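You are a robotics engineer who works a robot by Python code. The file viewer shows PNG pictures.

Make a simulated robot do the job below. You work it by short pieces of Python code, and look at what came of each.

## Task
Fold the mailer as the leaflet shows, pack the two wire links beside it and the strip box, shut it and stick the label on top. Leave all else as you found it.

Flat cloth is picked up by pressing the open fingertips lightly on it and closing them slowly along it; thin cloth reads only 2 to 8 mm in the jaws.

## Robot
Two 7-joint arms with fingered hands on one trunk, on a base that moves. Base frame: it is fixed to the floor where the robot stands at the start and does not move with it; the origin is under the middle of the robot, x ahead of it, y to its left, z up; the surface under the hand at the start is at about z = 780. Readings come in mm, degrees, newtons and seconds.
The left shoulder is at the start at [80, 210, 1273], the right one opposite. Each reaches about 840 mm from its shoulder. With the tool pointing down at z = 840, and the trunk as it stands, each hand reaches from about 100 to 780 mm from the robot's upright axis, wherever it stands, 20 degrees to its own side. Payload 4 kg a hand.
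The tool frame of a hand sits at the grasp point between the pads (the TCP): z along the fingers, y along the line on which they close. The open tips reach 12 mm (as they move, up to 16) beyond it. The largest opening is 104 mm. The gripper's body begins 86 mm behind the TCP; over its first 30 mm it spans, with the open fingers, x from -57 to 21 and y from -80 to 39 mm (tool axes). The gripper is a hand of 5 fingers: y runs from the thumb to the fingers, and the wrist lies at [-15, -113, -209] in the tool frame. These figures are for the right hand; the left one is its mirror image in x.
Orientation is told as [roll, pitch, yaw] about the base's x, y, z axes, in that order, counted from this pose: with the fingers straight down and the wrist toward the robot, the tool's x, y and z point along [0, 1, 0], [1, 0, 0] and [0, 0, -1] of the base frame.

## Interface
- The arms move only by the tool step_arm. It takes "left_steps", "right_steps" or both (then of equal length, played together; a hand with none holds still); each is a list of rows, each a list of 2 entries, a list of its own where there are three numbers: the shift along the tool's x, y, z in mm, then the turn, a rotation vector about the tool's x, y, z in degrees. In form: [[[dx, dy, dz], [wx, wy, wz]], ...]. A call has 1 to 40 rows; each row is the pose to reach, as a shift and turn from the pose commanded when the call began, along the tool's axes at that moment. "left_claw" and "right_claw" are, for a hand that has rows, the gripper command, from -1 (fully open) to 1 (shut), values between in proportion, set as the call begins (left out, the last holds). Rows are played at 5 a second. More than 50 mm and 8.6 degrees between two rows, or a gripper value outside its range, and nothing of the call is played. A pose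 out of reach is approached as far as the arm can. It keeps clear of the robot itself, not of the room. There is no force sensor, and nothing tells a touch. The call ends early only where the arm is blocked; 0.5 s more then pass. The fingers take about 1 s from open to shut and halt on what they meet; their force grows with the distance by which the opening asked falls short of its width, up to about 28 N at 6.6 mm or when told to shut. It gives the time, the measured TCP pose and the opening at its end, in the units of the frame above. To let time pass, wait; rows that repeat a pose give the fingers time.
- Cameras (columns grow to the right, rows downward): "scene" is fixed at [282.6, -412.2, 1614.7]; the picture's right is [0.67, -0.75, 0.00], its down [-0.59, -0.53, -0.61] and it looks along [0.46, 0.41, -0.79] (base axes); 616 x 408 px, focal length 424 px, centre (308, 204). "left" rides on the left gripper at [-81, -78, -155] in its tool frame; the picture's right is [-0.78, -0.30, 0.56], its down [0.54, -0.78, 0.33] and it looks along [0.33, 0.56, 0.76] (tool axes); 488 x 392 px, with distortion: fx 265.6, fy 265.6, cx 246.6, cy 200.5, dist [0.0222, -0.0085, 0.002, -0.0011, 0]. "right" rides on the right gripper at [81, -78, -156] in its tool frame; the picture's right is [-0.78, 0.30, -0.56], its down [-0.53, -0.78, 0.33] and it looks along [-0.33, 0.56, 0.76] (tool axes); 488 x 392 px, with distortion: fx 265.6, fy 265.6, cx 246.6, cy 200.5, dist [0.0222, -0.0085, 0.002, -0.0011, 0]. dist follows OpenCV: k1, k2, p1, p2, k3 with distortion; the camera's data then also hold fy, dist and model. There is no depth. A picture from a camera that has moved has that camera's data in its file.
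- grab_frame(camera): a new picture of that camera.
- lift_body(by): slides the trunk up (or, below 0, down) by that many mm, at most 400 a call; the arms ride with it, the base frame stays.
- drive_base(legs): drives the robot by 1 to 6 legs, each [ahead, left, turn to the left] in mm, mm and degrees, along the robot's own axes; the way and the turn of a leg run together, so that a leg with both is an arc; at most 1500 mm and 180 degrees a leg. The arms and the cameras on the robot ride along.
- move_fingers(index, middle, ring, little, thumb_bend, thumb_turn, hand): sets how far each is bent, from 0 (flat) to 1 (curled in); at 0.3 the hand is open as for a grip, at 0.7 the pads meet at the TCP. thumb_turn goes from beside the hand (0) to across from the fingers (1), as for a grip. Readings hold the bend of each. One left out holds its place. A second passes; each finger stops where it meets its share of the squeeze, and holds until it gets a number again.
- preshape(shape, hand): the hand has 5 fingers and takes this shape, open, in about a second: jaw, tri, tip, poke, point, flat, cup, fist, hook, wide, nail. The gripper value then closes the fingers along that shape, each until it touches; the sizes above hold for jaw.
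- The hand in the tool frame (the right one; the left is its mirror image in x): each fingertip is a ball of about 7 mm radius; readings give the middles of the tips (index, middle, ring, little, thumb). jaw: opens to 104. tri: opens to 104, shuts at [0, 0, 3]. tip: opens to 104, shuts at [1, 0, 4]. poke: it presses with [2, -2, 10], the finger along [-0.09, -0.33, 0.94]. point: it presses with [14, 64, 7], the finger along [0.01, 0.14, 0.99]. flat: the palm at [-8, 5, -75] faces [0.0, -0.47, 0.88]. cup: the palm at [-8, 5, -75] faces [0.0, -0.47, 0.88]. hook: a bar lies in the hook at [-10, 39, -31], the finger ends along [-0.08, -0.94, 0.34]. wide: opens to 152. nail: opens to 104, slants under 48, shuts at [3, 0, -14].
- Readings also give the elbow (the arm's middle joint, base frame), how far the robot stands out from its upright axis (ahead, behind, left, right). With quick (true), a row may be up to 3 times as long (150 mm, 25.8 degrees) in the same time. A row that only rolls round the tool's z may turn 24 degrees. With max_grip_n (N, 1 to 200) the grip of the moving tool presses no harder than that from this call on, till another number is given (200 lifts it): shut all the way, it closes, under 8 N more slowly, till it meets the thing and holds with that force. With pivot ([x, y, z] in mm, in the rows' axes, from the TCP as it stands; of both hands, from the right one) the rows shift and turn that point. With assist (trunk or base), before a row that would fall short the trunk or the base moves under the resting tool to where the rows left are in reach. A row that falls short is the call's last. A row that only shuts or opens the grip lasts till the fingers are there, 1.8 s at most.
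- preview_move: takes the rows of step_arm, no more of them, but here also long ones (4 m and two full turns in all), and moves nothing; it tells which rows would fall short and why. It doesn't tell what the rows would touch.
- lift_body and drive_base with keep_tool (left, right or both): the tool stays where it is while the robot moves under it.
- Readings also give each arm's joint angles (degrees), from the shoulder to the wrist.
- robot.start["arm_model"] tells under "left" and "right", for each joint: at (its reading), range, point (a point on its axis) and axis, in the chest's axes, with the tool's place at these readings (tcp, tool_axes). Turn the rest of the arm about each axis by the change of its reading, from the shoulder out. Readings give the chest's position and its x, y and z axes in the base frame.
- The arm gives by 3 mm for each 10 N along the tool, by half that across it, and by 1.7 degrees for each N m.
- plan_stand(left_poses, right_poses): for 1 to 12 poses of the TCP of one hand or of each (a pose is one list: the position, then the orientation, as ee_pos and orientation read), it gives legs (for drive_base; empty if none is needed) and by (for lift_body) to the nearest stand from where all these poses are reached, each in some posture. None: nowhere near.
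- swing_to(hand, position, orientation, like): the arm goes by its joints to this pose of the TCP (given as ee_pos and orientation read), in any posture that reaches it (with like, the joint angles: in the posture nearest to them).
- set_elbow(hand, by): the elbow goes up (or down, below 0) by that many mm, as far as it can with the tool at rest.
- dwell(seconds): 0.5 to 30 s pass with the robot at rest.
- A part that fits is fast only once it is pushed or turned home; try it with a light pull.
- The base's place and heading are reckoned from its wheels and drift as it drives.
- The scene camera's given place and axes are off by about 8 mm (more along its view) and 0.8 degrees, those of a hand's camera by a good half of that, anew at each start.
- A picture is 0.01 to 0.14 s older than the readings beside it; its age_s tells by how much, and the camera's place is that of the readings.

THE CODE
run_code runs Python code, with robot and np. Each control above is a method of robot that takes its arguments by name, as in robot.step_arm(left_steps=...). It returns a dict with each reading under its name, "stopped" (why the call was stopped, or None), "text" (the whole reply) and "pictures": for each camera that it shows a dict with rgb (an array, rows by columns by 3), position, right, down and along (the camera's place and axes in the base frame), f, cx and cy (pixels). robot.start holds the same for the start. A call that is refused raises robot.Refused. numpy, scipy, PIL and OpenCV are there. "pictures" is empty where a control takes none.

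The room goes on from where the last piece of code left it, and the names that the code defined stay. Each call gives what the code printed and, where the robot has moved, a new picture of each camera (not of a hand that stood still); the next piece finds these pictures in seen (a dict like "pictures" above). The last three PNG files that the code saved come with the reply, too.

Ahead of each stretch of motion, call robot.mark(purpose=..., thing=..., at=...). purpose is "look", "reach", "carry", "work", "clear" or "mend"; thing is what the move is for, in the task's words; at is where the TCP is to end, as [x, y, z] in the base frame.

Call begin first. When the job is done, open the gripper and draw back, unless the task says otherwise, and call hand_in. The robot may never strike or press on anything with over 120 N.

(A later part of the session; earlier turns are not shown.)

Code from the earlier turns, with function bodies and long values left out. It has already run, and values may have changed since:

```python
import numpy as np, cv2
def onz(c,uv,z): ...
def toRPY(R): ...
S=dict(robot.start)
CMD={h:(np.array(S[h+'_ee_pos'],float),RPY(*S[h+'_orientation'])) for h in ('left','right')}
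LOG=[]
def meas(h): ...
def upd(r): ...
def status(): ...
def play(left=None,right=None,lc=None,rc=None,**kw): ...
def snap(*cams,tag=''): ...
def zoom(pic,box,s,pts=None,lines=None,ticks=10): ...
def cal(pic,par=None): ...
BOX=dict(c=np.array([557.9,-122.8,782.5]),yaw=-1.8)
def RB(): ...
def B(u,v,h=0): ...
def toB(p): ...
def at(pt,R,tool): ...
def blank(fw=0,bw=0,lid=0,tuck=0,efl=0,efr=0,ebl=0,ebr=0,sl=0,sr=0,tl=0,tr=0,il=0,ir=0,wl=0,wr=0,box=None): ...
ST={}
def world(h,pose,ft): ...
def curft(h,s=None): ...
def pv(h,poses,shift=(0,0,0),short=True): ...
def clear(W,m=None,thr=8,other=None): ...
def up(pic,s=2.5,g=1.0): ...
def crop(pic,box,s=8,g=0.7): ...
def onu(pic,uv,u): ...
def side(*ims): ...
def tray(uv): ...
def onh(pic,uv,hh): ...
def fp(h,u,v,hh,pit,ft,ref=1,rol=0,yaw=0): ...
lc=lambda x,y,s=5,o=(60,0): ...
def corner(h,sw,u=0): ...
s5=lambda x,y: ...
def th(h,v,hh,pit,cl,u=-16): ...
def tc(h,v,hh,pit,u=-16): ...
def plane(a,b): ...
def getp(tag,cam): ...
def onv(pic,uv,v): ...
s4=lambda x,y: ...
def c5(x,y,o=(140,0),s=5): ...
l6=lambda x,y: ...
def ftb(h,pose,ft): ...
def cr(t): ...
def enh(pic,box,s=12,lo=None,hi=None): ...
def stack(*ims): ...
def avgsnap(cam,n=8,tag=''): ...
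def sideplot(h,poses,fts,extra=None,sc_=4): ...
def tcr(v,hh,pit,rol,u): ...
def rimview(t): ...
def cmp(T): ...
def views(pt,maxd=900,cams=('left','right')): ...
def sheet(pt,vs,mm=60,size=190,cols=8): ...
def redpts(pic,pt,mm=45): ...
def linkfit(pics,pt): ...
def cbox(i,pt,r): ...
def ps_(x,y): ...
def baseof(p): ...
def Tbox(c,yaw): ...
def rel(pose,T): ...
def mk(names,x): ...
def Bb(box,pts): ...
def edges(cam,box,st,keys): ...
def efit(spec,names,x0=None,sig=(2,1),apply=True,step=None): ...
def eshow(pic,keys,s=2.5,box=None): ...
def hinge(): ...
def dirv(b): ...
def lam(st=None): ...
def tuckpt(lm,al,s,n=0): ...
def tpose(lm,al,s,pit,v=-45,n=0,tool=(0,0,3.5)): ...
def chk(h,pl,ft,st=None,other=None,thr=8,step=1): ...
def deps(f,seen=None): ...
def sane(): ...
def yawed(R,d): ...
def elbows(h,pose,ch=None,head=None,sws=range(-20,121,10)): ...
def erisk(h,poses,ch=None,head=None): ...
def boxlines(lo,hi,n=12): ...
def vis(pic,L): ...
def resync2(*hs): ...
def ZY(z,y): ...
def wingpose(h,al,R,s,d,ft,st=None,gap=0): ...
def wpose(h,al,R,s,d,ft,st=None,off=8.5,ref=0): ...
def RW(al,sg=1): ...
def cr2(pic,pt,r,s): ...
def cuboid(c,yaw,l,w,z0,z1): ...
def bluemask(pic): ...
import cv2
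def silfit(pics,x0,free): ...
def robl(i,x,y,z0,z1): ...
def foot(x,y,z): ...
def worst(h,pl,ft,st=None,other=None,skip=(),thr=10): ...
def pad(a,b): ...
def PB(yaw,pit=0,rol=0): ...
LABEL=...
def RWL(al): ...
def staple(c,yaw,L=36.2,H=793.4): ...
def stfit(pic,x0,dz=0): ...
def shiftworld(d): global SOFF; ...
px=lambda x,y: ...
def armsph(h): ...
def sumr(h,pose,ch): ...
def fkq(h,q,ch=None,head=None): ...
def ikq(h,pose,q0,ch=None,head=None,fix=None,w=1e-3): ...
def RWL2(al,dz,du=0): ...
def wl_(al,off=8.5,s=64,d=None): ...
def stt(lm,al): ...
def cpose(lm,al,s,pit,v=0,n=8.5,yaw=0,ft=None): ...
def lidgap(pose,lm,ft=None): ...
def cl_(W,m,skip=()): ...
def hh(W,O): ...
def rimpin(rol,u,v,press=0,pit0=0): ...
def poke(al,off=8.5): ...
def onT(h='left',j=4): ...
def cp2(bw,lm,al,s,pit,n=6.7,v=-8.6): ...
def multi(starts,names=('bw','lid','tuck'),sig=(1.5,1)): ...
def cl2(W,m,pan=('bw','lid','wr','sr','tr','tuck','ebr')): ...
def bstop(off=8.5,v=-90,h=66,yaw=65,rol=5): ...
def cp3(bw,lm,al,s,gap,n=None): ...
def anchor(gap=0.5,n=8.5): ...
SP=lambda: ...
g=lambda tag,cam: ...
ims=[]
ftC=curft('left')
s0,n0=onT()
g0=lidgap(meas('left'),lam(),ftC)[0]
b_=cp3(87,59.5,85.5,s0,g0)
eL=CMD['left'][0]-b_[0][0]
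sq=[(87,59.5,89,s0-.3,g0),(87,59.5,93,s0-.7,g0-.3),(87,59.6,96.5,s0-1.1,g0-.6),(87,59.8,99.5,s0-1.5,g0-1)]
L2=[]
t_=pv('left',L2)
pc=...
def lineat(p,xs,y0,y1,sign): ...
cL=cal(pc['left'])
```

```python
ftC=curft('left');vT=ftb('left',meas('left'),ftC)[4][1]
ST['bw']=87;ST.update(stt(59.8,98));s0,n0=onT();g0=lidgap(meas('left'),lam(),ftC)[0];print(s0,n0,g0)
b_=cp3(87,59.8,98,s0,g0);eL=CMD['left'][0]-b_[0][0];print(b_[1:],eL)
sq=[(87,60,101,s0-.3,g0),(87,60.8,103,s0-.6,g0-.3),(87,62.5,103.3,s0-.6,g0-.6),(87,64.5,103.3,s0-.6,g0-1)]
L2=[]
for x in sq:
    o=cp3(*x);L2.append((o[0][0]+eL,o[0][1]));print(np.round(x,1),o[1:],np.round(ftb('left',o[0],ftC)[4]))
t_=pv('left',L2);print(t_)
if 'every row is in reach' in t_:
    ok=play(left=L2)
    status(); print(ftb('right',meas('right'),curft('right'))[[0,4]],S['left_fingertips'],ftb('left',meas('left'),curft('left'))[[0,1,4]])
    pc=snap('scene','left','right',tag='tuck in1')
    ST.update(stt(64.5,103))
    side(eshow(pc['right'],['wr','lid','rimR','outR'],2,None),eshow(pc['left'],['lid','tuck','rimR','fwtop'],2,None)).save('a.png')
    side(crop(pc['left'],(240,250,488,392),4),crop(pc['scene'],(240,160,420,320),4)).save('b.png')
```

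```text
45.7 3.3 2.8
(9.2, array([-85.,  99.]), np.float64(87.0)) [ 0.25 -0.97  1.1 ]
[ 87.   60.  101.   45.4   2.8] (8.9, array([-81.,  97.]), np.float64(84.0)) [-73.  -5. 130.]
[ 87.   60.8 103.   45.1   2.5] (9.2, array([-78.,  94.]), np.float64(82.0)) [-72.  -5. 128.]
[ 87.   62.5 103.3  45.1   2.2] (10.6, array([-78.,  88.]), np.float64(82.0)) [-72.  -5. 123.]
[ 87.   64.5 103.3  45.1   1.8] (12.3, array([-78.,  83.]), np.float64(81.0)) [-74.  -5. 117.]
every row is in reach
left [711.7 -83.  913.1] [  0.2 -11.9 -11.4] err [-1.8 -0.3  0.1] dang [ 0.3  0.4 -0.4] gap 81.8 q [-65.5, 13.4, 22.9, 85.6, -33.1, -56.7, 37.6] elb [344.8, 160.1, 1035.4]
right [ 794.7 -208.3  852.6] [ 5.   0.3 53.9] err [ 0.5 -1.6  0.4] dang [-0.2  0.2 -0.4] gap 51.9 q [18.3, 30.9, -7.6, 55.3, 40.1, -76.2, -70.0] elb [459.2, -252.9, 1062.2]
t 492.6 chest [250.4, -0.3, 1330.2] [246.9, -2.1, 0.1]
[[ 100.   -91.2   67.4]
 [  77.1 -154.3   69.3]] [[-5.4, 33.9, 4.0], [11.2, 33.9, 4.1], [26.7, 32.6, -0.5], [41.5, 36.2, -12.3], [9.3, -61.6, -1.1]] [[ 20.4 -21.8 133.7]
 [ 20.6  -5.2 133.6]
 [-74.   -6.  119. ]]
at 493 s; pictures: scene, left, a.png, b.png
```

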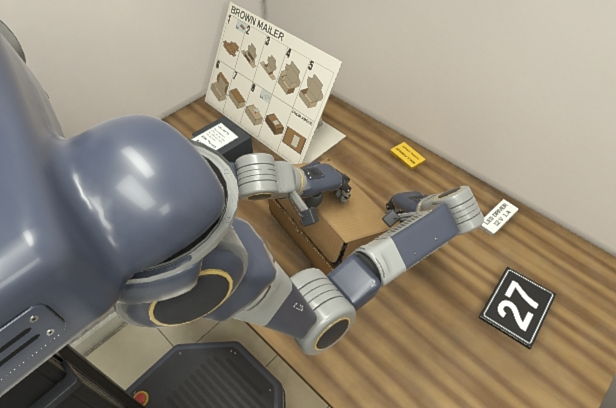

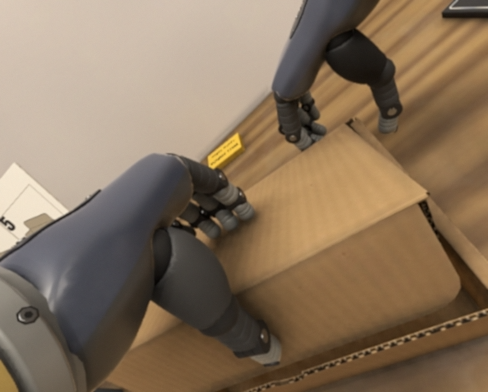

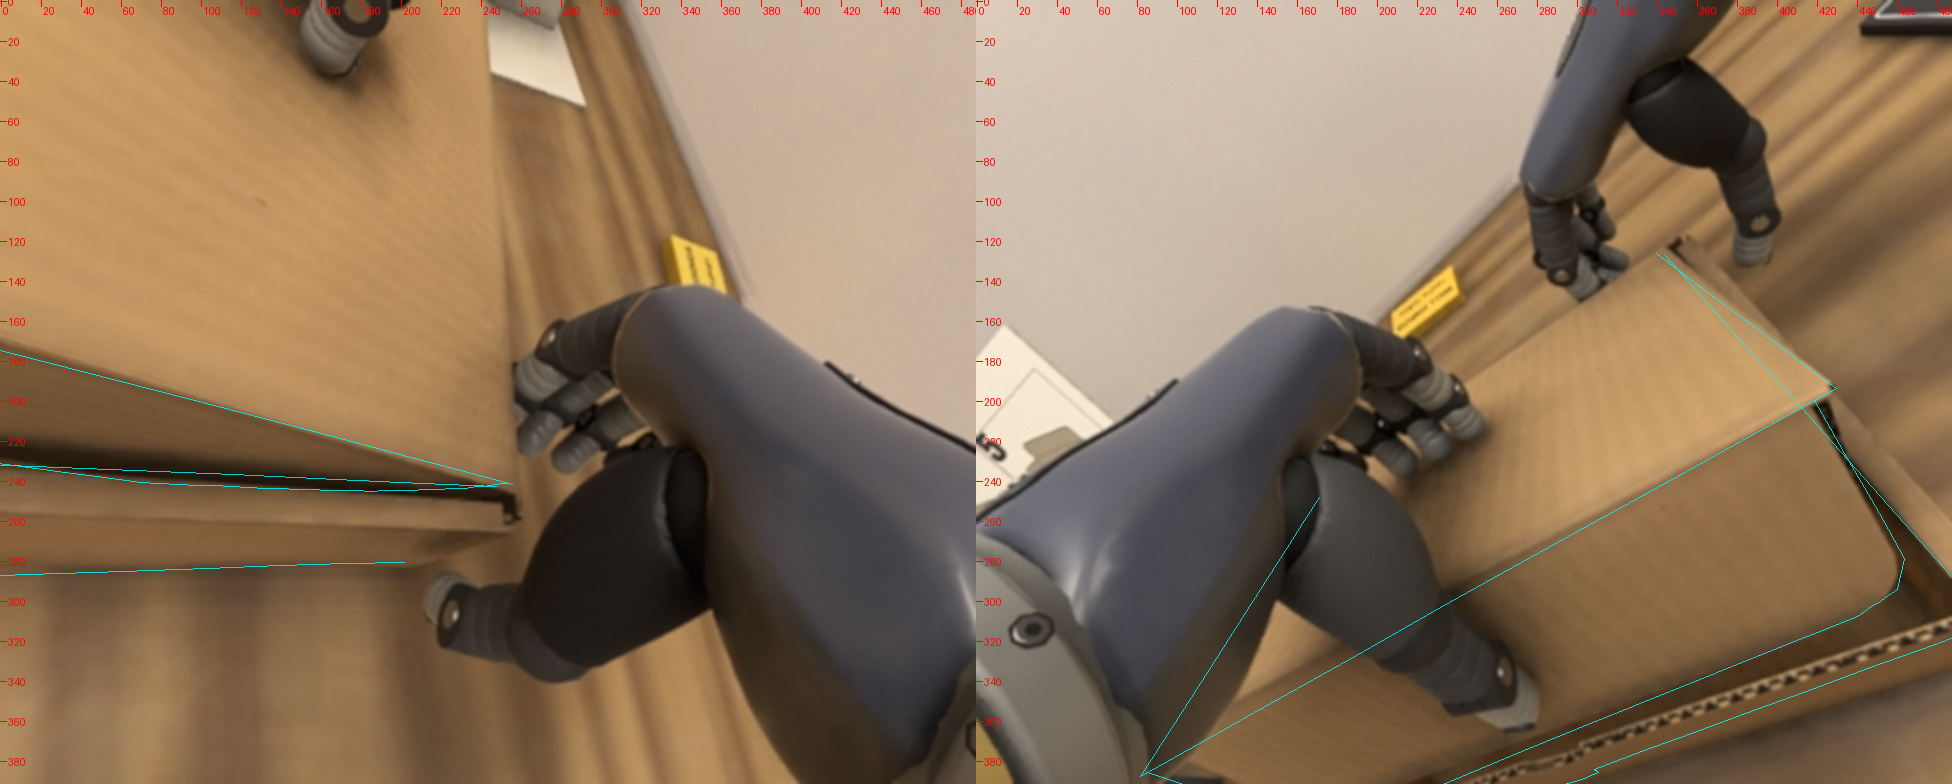

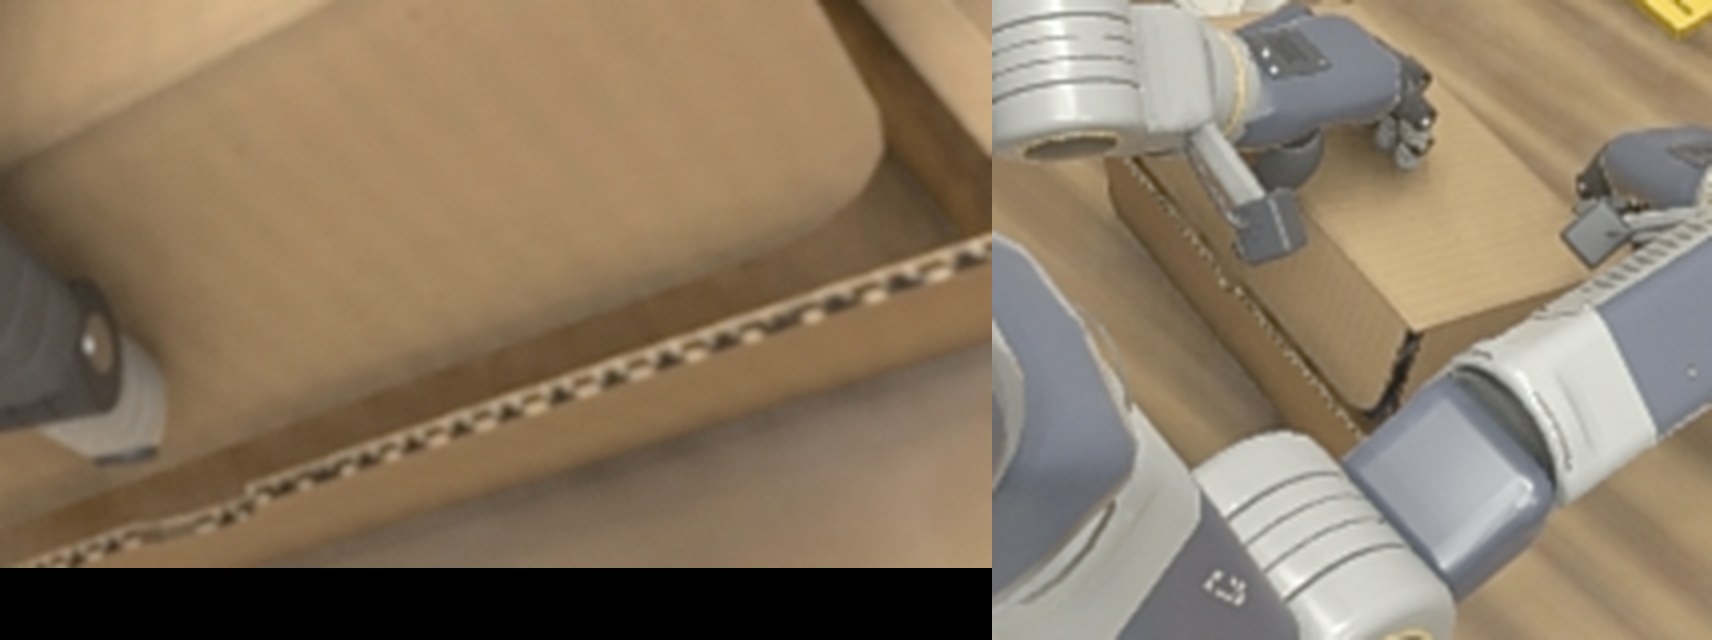

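```python
ftC=curft('left');vT=ftb('left',meas('left'),ftC)[4][1]
ST['bw']=87;ST.update(stt(64.2,103.3));s0,n0=onT();g0=lidgap(meas('left'),lam(),ftC)[0];print(s0,n0,g0)
b_=cp3(87,64.2,103.3,s0,g0);eL=CMD['left'][0]-b_[0][0];print(b_[1:],eL)
sq=[(87,66,102.5,s0,g0-.4),(87,68.3,101,s0+.2,g0-1),(87,70.3,99.5,s0+.4,g0-1.5)]
L2=[]
for x in sq:
    o=cp3(*x);L2.append((o[0][0]+eL,o[0][1]));print(np.round(x,1),o[1:],np.round(ftb('left',o[0],ftC)[4]))
t_=pv('left',L2);print(t_)
if 'every row is in reach' in t_:
    robot.mark(purpose='work',thing="the mailer's lid",at=np.round(B(10,-5,97),1).tolist())
    ok=play(left=L2)
    status(); print(S['left_fingertips'],ftb('left',meas('left'),curft('left'))[[0,1,4]])
    pc=snap('scene','left','right',tag='tuck in2')
    ST.update(stt(70,99))
    side(eshow(pc['right'],['wr','lid','rimR','outR'],2,None),eshow(pc['left'],['lid','tuck','rimR','fwtop'],2,None)).save('a.png')
```

```text
44.4 4.0 1.7
(11.9, array([-78.,  83.]), np.float64(83.0)) [ 1.77 -0.04 -0.16]
[ 87.   66.  102.5  44.4   1.3] (13.5, array([-79.,  78.]), np.float64(83.0)) [-76.  -6. 114.]
[ 87.   68.3 101.   44.6   0.7] (15.6, array([-80.,  72.]), np.float64(84.0)) [-78.  -6. 107.]
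[87.  70.3 99.5 44.8  0.2] (17.5, array([-82.,  66.]), np.float64(85.0)) [-79.  -6. 102.]
every row is in reach
left [706.7 -82.4 901.8] [  0.2 -17.5 -11.3] err [-0.3 -1.   0.4] dang [ 0.2 -0.1 -0.2] gap 81.7 q [-67.8, 8.8, 21.5, 85.0, -40.7, -50.8, 47.9] elb [330.3, 179.3, 1030.2]
right [ 796.  -207.1  852.6] [ 5.   0.2 53.9] err [ 1.8 -0.4  0.4] dang [-0.2  0.1 -0.4] gap 52.0 q [18.3, 30.9, -7.6, 55.3, 40.1, -76.3, -70.0] elb [459.2, -252.9, 1062.2]
t 493.6 chest [250.2, -0.3, 1330.2] [246.9, -2.1, 0.1]
[[-5.4, 33.9, 4.0], [11.0, 34.7, 4.4], [26.7, 32.6, -0.5], [41.5, 36.2, -12.3], [9.0, -61.8, 0.2]] [[ 14.9 -22.1 125.7]
 [ 15.9  -5.7 125.6]
 [-77.4  -6.7 100.6]]
at 494 s; pictures: scene, left, a.png
```

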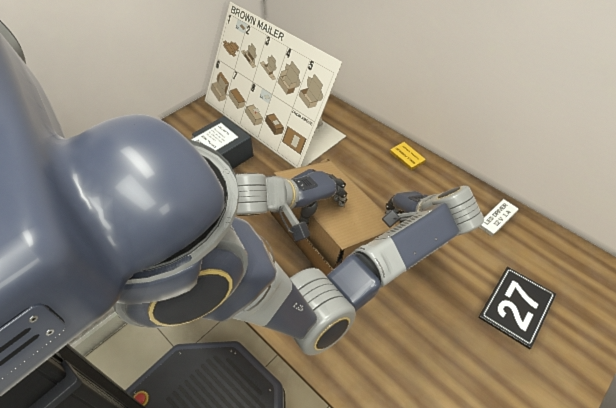

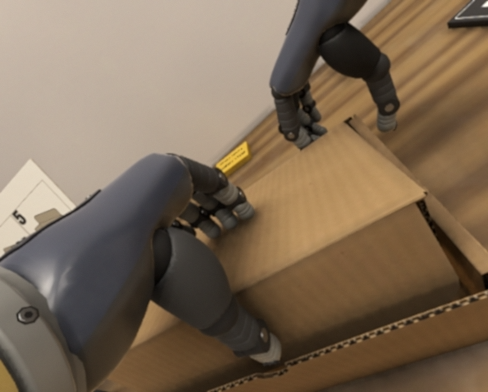

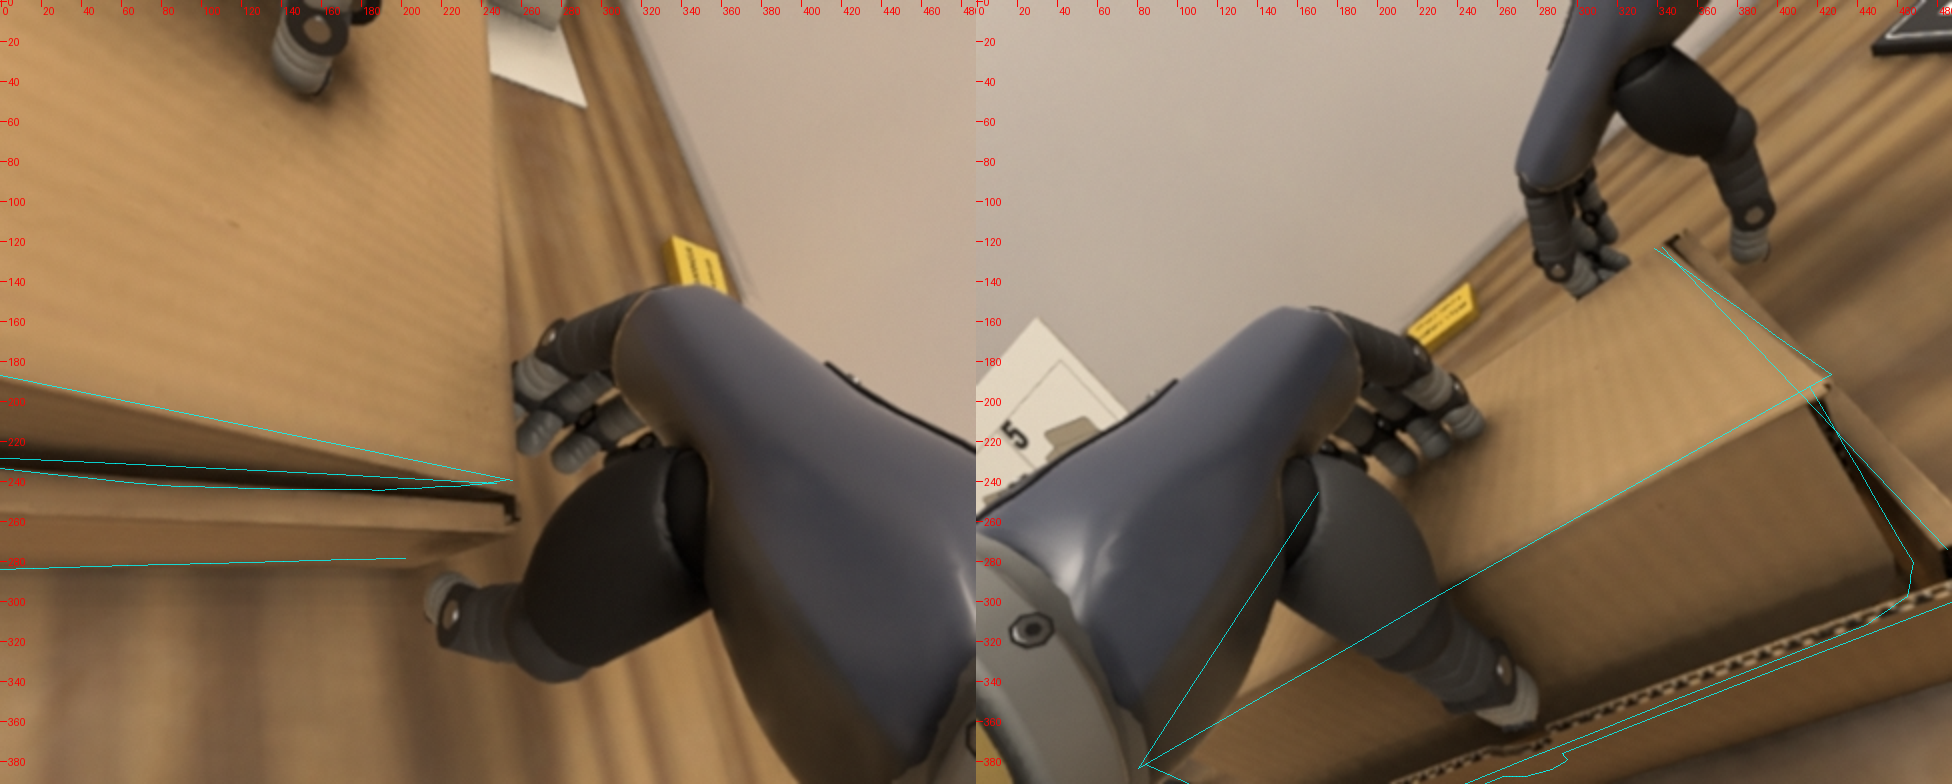

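```python
r=upd(robot.move_fingers(thumb_bend=0.14,hand='left'))
status(); print(S['left_fingertips'],S['left_bend'],ftb('left',meas('left'),curft('left'))[[0,1,4]])
pc=snap('scene','left','right',tag='thumb off')
BOX['c']=np.array([733.,-72.,782.5]);BOX['yaw']=-13.3
ST.update(bw=88);ST.update(stt(71,93))
SP=lambda:[(pc['right'],['lid','rimR','outR']),(pc['left'],['lid','fwtop']),(pc['scene'],['lid','fwtop','outF'])]
efit(SP(),['x','y','yaw','bw','lid'],sig=(2.5,1.5,1))
print(lam(),lidgap(meas('left'),lam(),curft('left')))
side(eshow(pc['right'],['wr','lid','rimR','outR'],2,None),eshow(pc['left'],['lid','tuck','rimR','fwtop'],2,None)).save('a.png')
side(eshow(pc['scene'],['lid','tuck','wr','outF','fwtop'],5,(240,150,420,310)),crop(pc['scene'],(240,150,420,310),5)).save('b.png')
```

```text
left [706.4 -82.4 900.8] [ -0.  -17.5 -11. ] err [-0.6 -1.  -0.6] dang [-0. -0.  0.] gap 89.9 q [-67.9, 8.9, 21.5, 84.8, -40.7, -50.7, 48.2] elb [330.3, 179.3, 1030.2]
right [ 794.  -206.7  852.8] [ 5.2  0.2 54.1] err [-0.2  0.   0.6] dang [-0.   0.3 -0.2] gap 52.3 q [18.3, 30.9, -7.7, 55.4, 40.2, -76.5, -70.2] elb [456.8, -256.8, 1063.2]
t 494.9 chest [250.5, -0.6, 1330.2] [246.9, -2.1, 0.1]
[[-5.4, 33.9, 4.0], [11.0, 34.7, 4.4], [26.7, 32.6, -0.5], [41.5, 36.2, -12.3], [9.8, -70.4, -4.2]] [0.5, 0.49, 0.5, 0.5, 0.17, 1.0] [[ 14.6 -22.  124.7]
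 [ 15.6  -5.6 124.5]
 [-87.2  -6.2 101.1]]
[733.5 -70.5 782.5] -12.6 {'bw': np.float64(88.3), 'lid': np.float64(73.2)} score 404.4
71.5336911006323 (np.float64(0.8), np.float64(86.0))
at 495 s; pictures: scene, left, a.png, b.png
```

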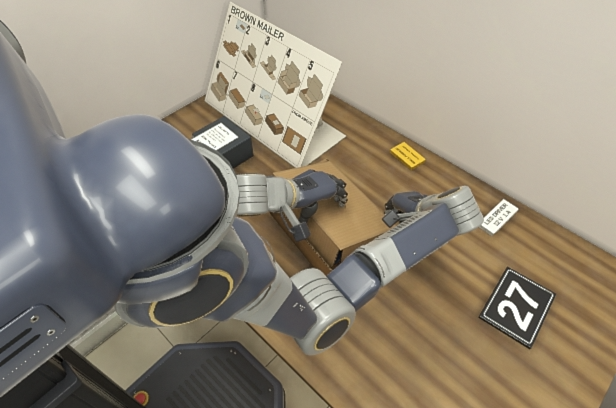

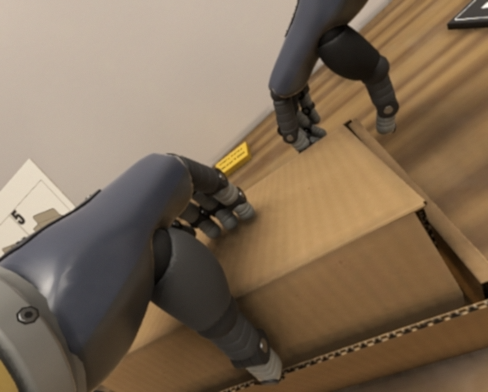

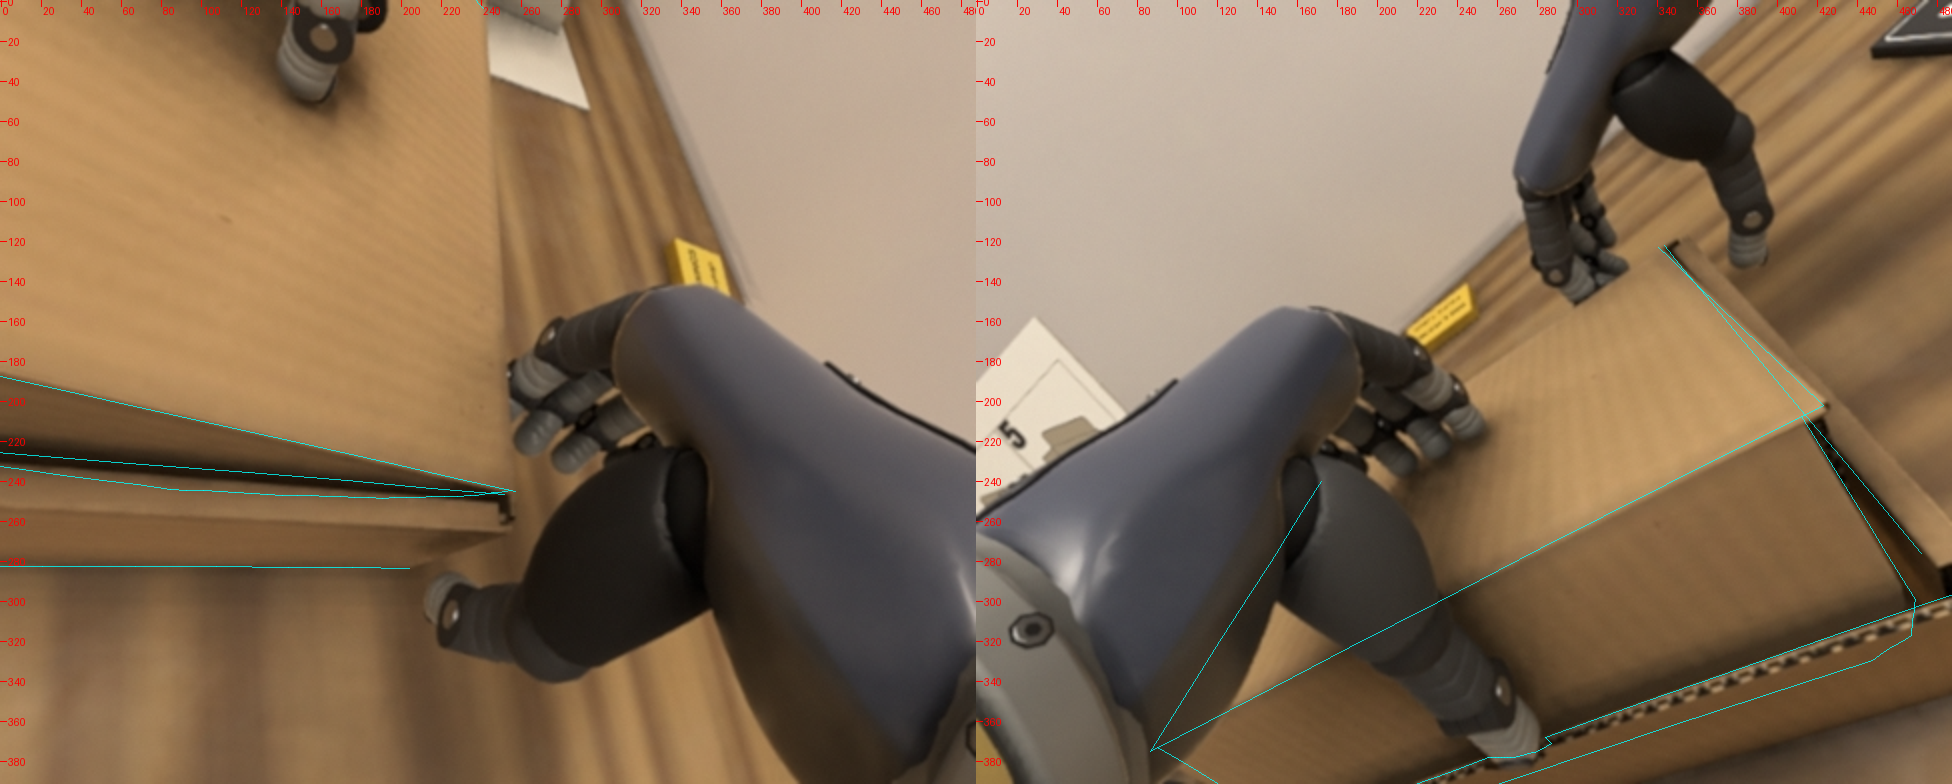

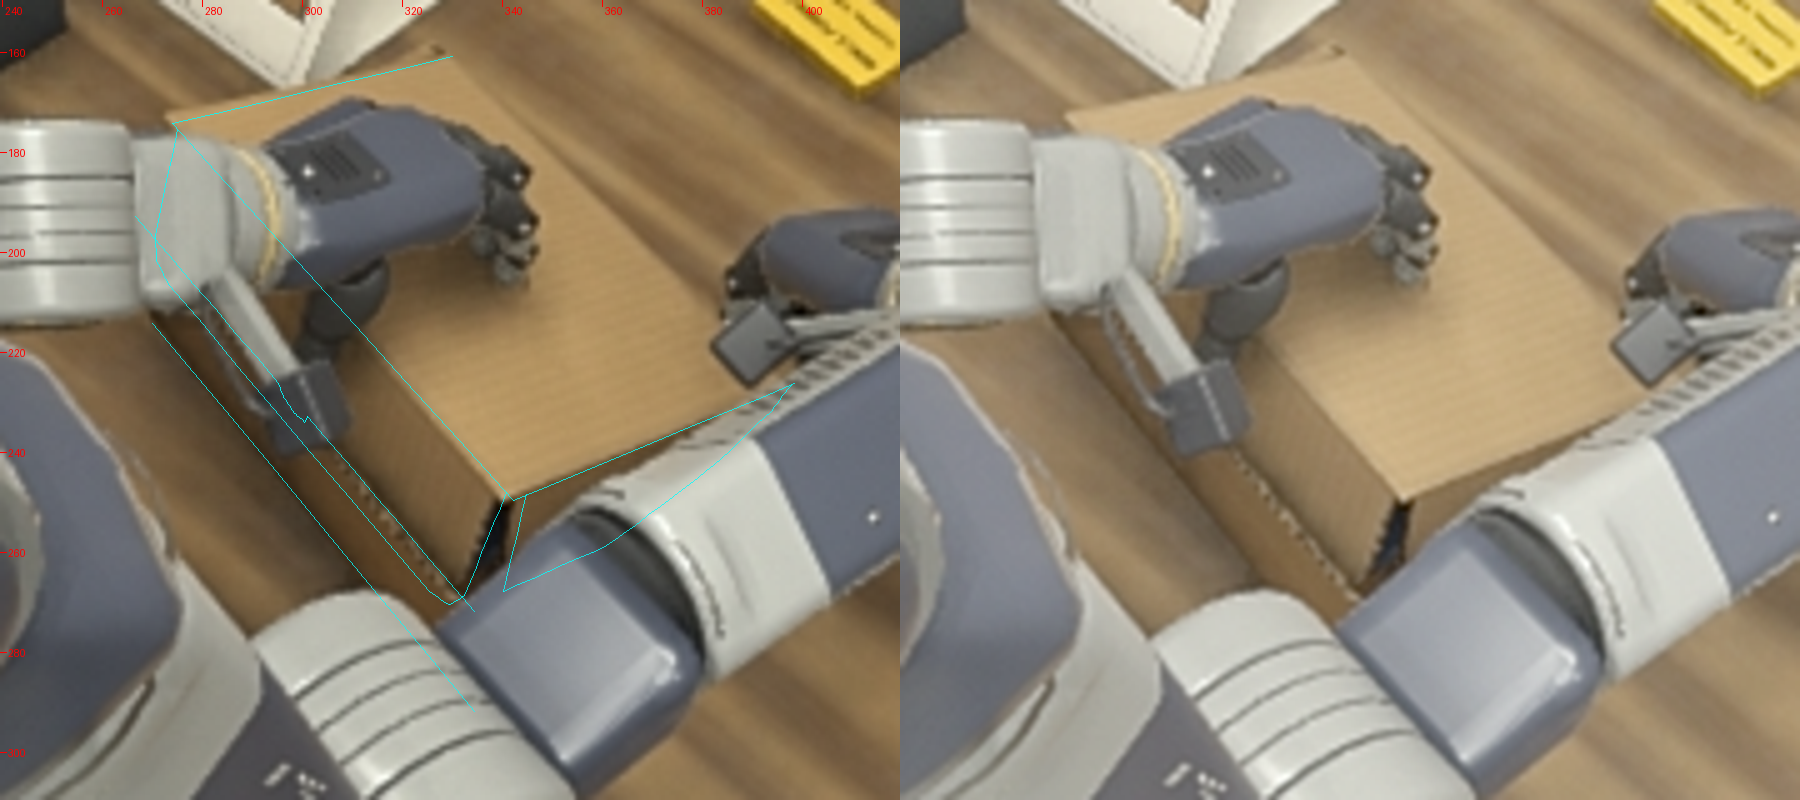

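```python
BOX['c']=np.array([732.7,-70.4,782.5])
ftC=curft('left');fm=ftb('left',meas('left'),ftC)[1];yw=toRPY(CMD['left'][1])[2]-BOX['yaw']
q=fm[[0,2]]-hinge();r0=q@dirv(lam());n_=q@dirv(lam()-90);print(r0,n_,yw)
def lp(lm,r_,pit,n=8.5):
    x=hinge()+r_*dirv(lm)+n*dirv(lm-90);return at(B(x[0],fm[1],x[1]),PB(yw,pit,0),ftC[1]*[-1,1,1])
L3=[]
for t in (0.1,0.25,0.42,0.6,0.76,0.9,1.0):
    lm=71.5+t*(93-71.5);ps=lp(lm,r0-4*t,17.5-19*t);L3.append(ps)
    print(round(lm,1),ftb('left',ps,ftC)[[1,4]].tolist(),clear(world('left',ps,ftC),blank(**stt(lm,93-6*t)),6))
t_=pv('left',L3);print(t_)
if 'every row is in reach' in t_:
    robot.mark(purpose='work',thing="the mailer's lid",at=np.round(L3[-1][0],1).tolist())
    ok=play(left=L3)
    status(); print(S['left_fingertips'],ftb('left',meas('left'),curft('left'))[[0,1,2,4]])
    pc=snap('scene','left','right',tag='lid down')
    ST.update(stt(91,87))
    side(eshow(pc['right'],['lid','rimR','outR'],2,None),eshow(pc['left'],['lid','rimR','fwtop'],2,None)).save('a.png')
```

```text
85.05059774774075 9.593620329953337 1.6290851099461978
73.7 [[9.9, -5.5, 120.4], [-93.6, -9.6, 100.5]] index-lid 0, middle-lid 0, ring-lid 3, thumb-fw 5, thumb-tuck 2
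76.9 [[8.8, -5.5, 115.8], [-95.5, -9.7, 101.0]] index-lid 0, middle-lid 0, ring-lid 3, thumb-tuck 6
80.5 [[7.9, -5.5, 110.6], [-97.1, -9.7, 101.7]] index-lid 0, middle-lid 0, ring-lid 4
84.4 [[7.3, -5.5, 105.0], [-98.0, -9.7, 102.4]] index-lid 0, middle-lid 0, ring-lid 4
87.8 [[7.1, -5.5, 100.0], [-98.2, -9.7, 103.0]] index-lid 0, middle-lid 0, ring-lid 5
90.8 [[7.2, -5.5, 95.8], [-97.9, -9.7, 103.6]] index-lid 0, middle-lid 0, ring-lid 5
93.0 [[7.3, -5.5, 92.7], [-97.4, -9.7, 104.1]] index-lid 0, middle-lid -0, ring-lid 5
every row is in reach
left [703.1 -82.4 881. ] [ -0.2   1.2 -11.2] err [ 0.5 -0.8  0.5] dang [-0.3 -0.3 -0.2] gap 86.0 q [-64.0, 19.7, 27.7, 78.8, -25.1, -64.0, 28.4] elb [360.8, 127.6, 1039.1]
right [ 793.9 -206.5  852.3] [ 5.1  0.1 54.3] err [-0.3  0.2  0.1] dang [-0.   0.1 -0. ] gap 52.5 q [18.3, 30.9, -7.7, 55.3, 40.3, -76.4, -70.2] elb [457.2, -256.3, 1061.8]
t 496.8 chest [250.2, -0.7, 1329.9] [246.9, -2.2, 0.1]
[[-5.4, 33.9, 4.0], [11.0, 34.7, 4.4], [26.7, 32.6, -0.5], [41.5, 36.2, -12.3], [9.4, -67.1, -2.5]] [[  7.7 -22.8  93.8]
 [  8.1  -6.3  93.3]
 [  5.7   9.3  98.2]
 [-93.5 -10.4 102.4]]
at 497 s; pictures: scene, left, a.png
```

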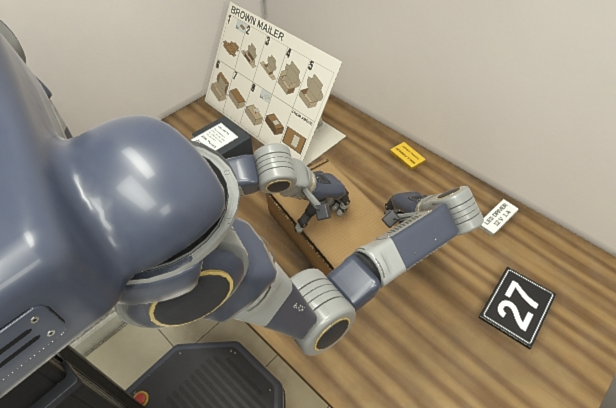

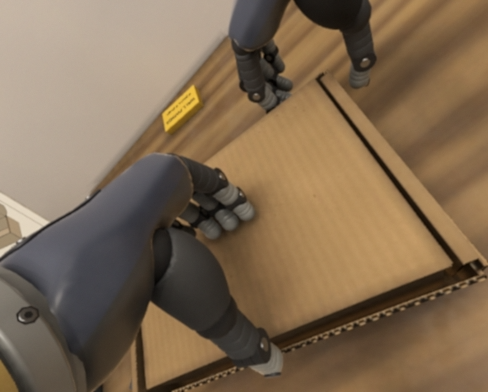

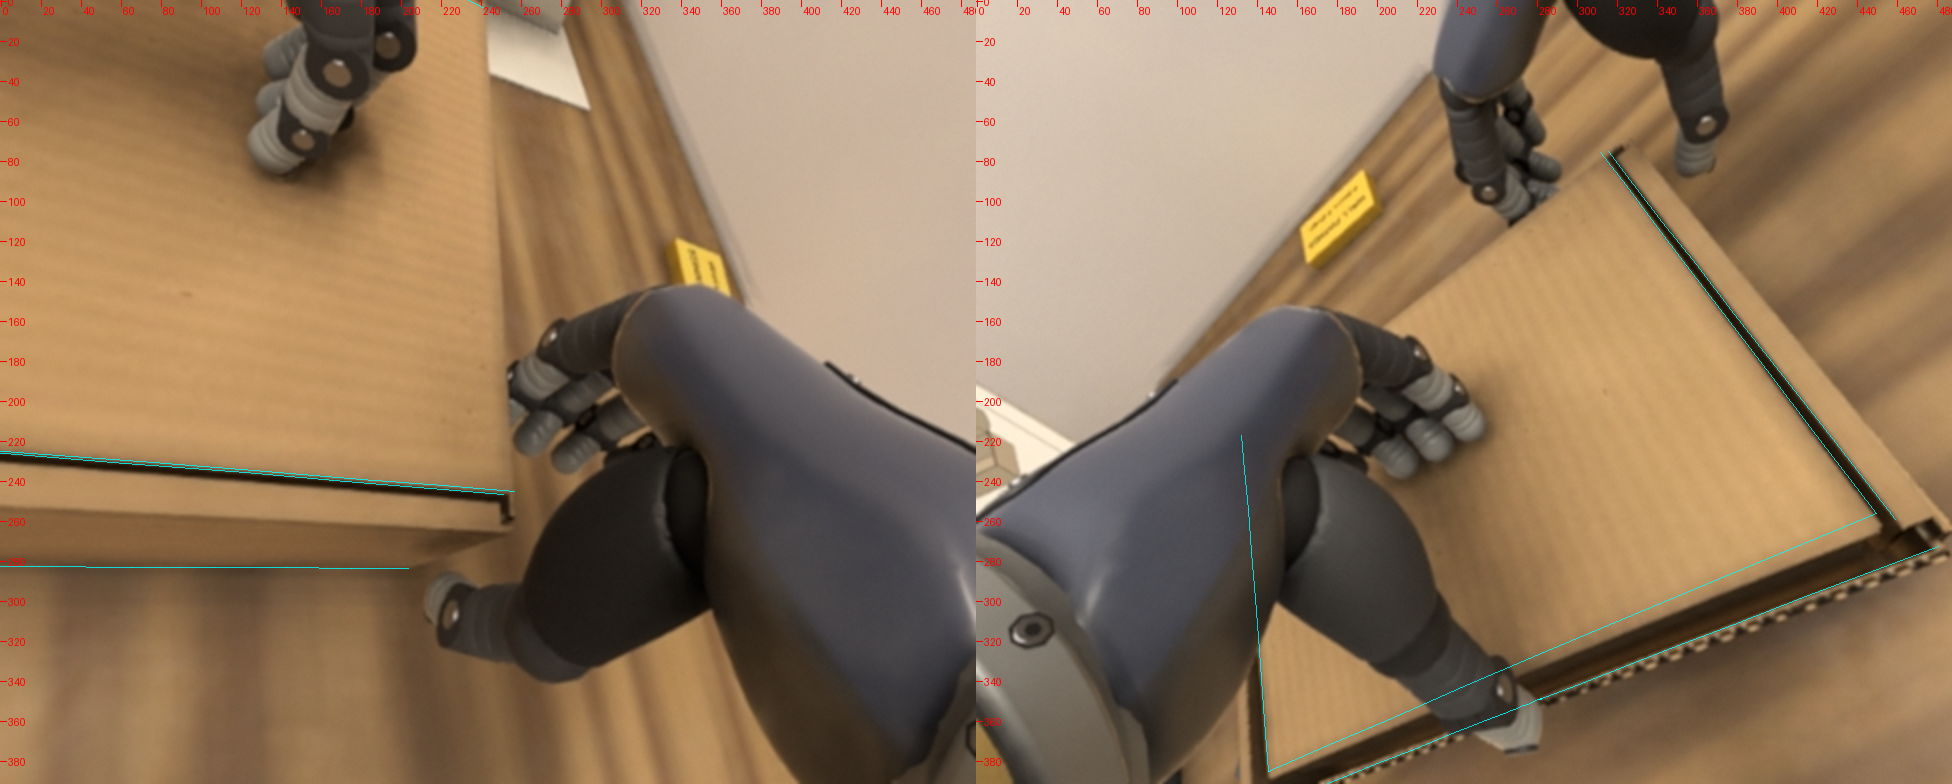

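```python
p0,Rl=CMD['left']
pl=[(p0+np.array([-0.0,0,d]),Rl) for d in (4,10,20,32)]
robot.mark(purpose='clear',thing="the mailer's lid",at=np.round(pl[-1][0],1).tolist())
ok=play(left=pl)
status()
pc=snap('scene','left','right',tag='lid free')
efit(SP(),['x','y','yaw','bw','lid','fw'],sig=(2.5,1.5,1),apply=False)
side(eshow(pc['right'],['lid','rimR','outR'],2,None),eshow(pc['left'],['lid','rimR','fwtop'],2,None)).save('a.png')
side(crop(g('lid down','right'),(0,180,280,300),3.4),crop(pc['right'],(0,180,280,300),3.4)).save('b.png')
```

```text
left [703.  -81.7 912.1] [ -0.1   1.5 -11. ] err [ 0.4 -0.1 -0.4] dang [-0.1  0.   0. ] gap 89.2 q [-63.8, 21.2, 27.1, 83.1, -24.9, -69.5, 26.3] elb [360.8, 122.7, 1042.6]
right [ 794.  -206.4  852.3] [ 5.1  0.1 54.3] err [-0.2  0.3  0.1] dang [-0.   0.1 -0. ] gap 52.5 q [18.3, 30.9, -7.7, 55.4, 40.3, -76.4, -70.2] elb [457.2, -256.3, 1061.8]
t 498.1 chest [250.5, -0.6, 1329.9] [246.9, -2.1, 0.1]
[732.  -69.3 782.5] -12.7 {'bw': np.float64(90.1), 'lid': np.float64(91.5), 'fw': np.float64(93.3)} score 488.9
Traceback (most recent call last):
  File "code323", line 9, in <module>
    side(crop(g('lid down','right'),(0,180,280,300),3.4),crop(pc['right'],(0,180,280,300),3.4)).save('b.png')
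         ~~~~^^^^^^^^^^^^^^^^^^^^^^^^^^^^^^^^^^^^^^^^^^^
  File "code131", line 4, in crop
    return im.resize((im.width*s,im.height*s),Image.LANCZOS)
           ~~~~~~~~~^^^^^^^^^^^^^^^^^^^^^^^^^^^^^^^^^^^^^^^^
TypeError: 'float' object cannot be interpreted as an integer
at 498 s; pictures: scene, left, a.png
```

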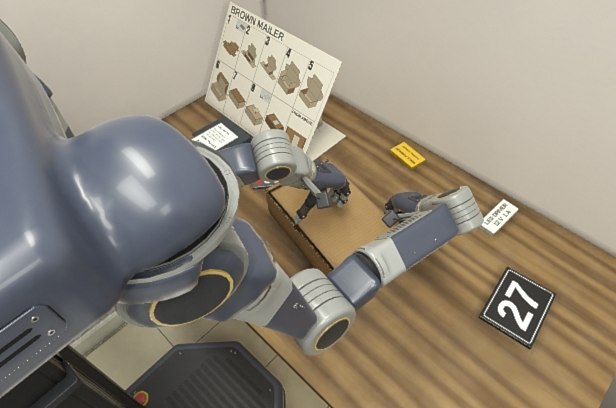

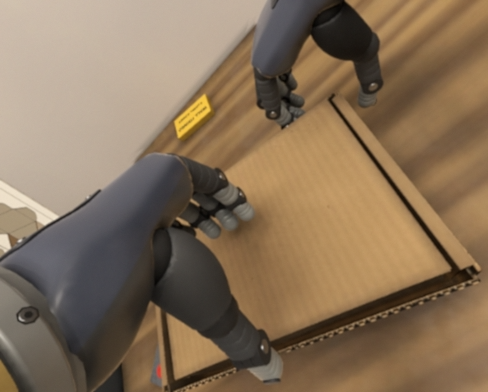

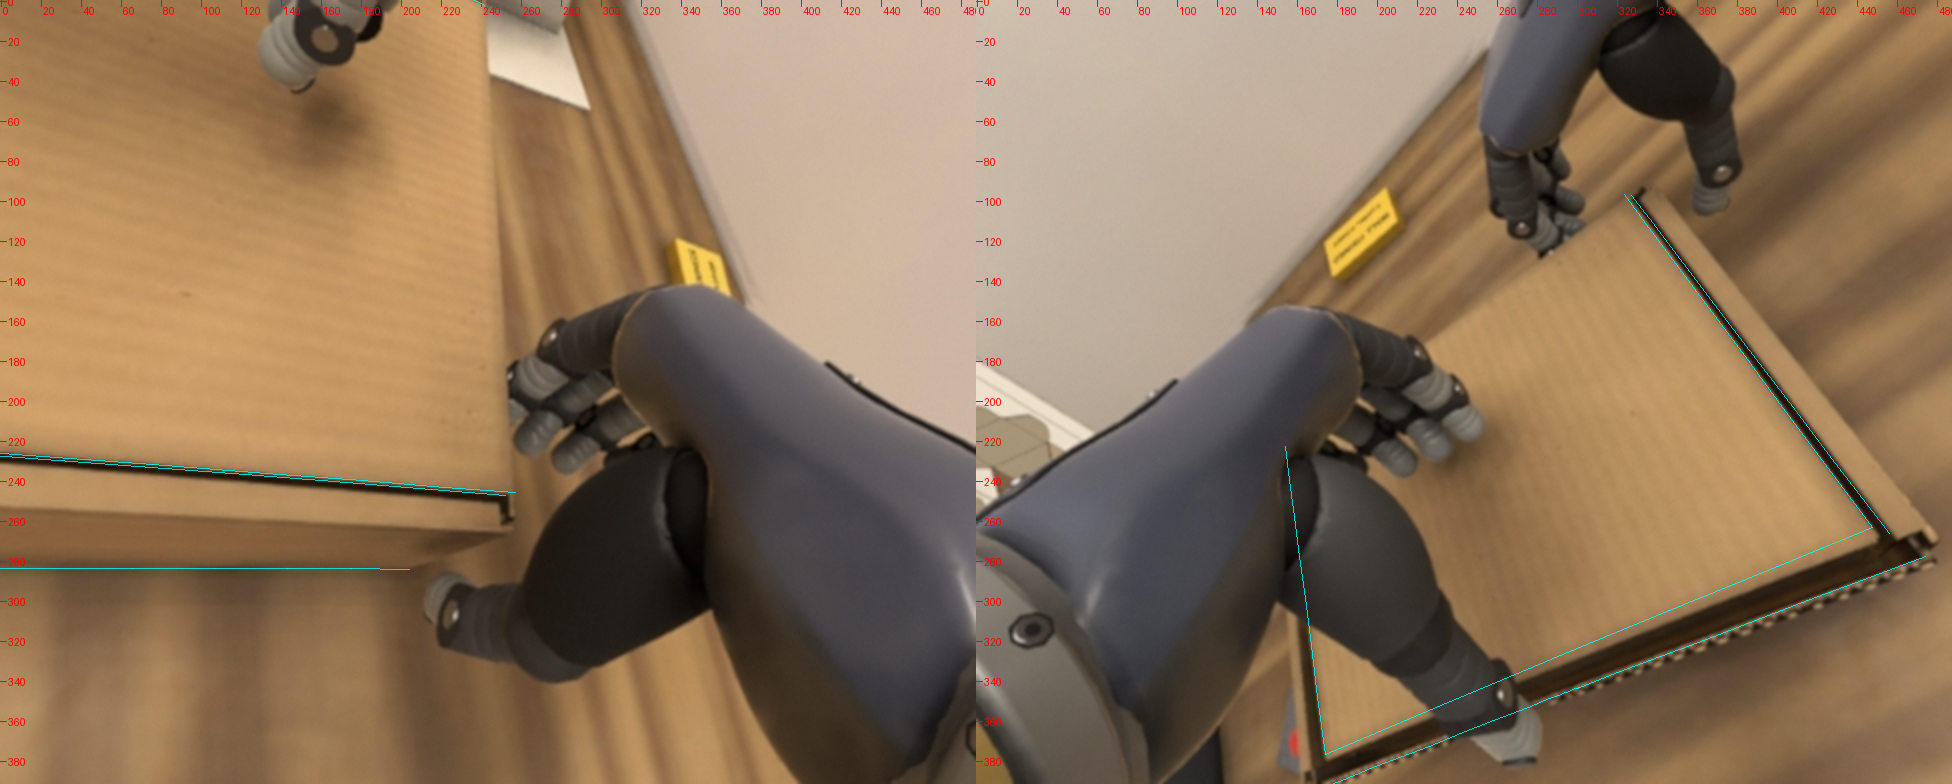

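```python
print(LABEL)
ctr=np.mean([LABEL[k_] for k_ in ('FL','FR','BL','BR')],0) if 'FL' in LABEL else None
vs=views((670,320,854),maxd=620)
print([(i,round(d),np.round(uv).astype(int).tolist(),np.round(LOG[i]['position']).astype(int).tolist()) for i,d,uv in vs])
sheet((670,320,854),vs[-20:],mm=95,size=380,cols=5).save('a.png')
```

```text
{'FL': array([657.4, 362.2, 854. ]), 'FR': array([650.6, 284.7, 854. ]), 'BR': array([765.5, 275.1, 854. ]), 'BL': array([772.3, 352.4, 854. ])}
[(2, 494, [159, 249], [433, 0, 1146]), (39, 597, [29, 269], [365, -182, 960]), (46, 616, [15, 302], [333, -144, 1081]), (83, 591, [438, 70], [471, -228, 951]), (133, 597, [17, 238], [307, -135, 984]), (189, 609, [428, 95], [390, -205, 983]), (194, 440, [41, 330], [258, 302, 1008]), (195, 513, [416, 56], [403, -107, 951]), (200, 518, [54, 206], [159, 380, 920]), (302, 162, [331, 185], [619, 260, 996]), (307, 121, [307, 159], [626, 264, 952]), (308, 165, [337, 183], [619, 260, 1000])]
at 498 s; pictures: a.png
```

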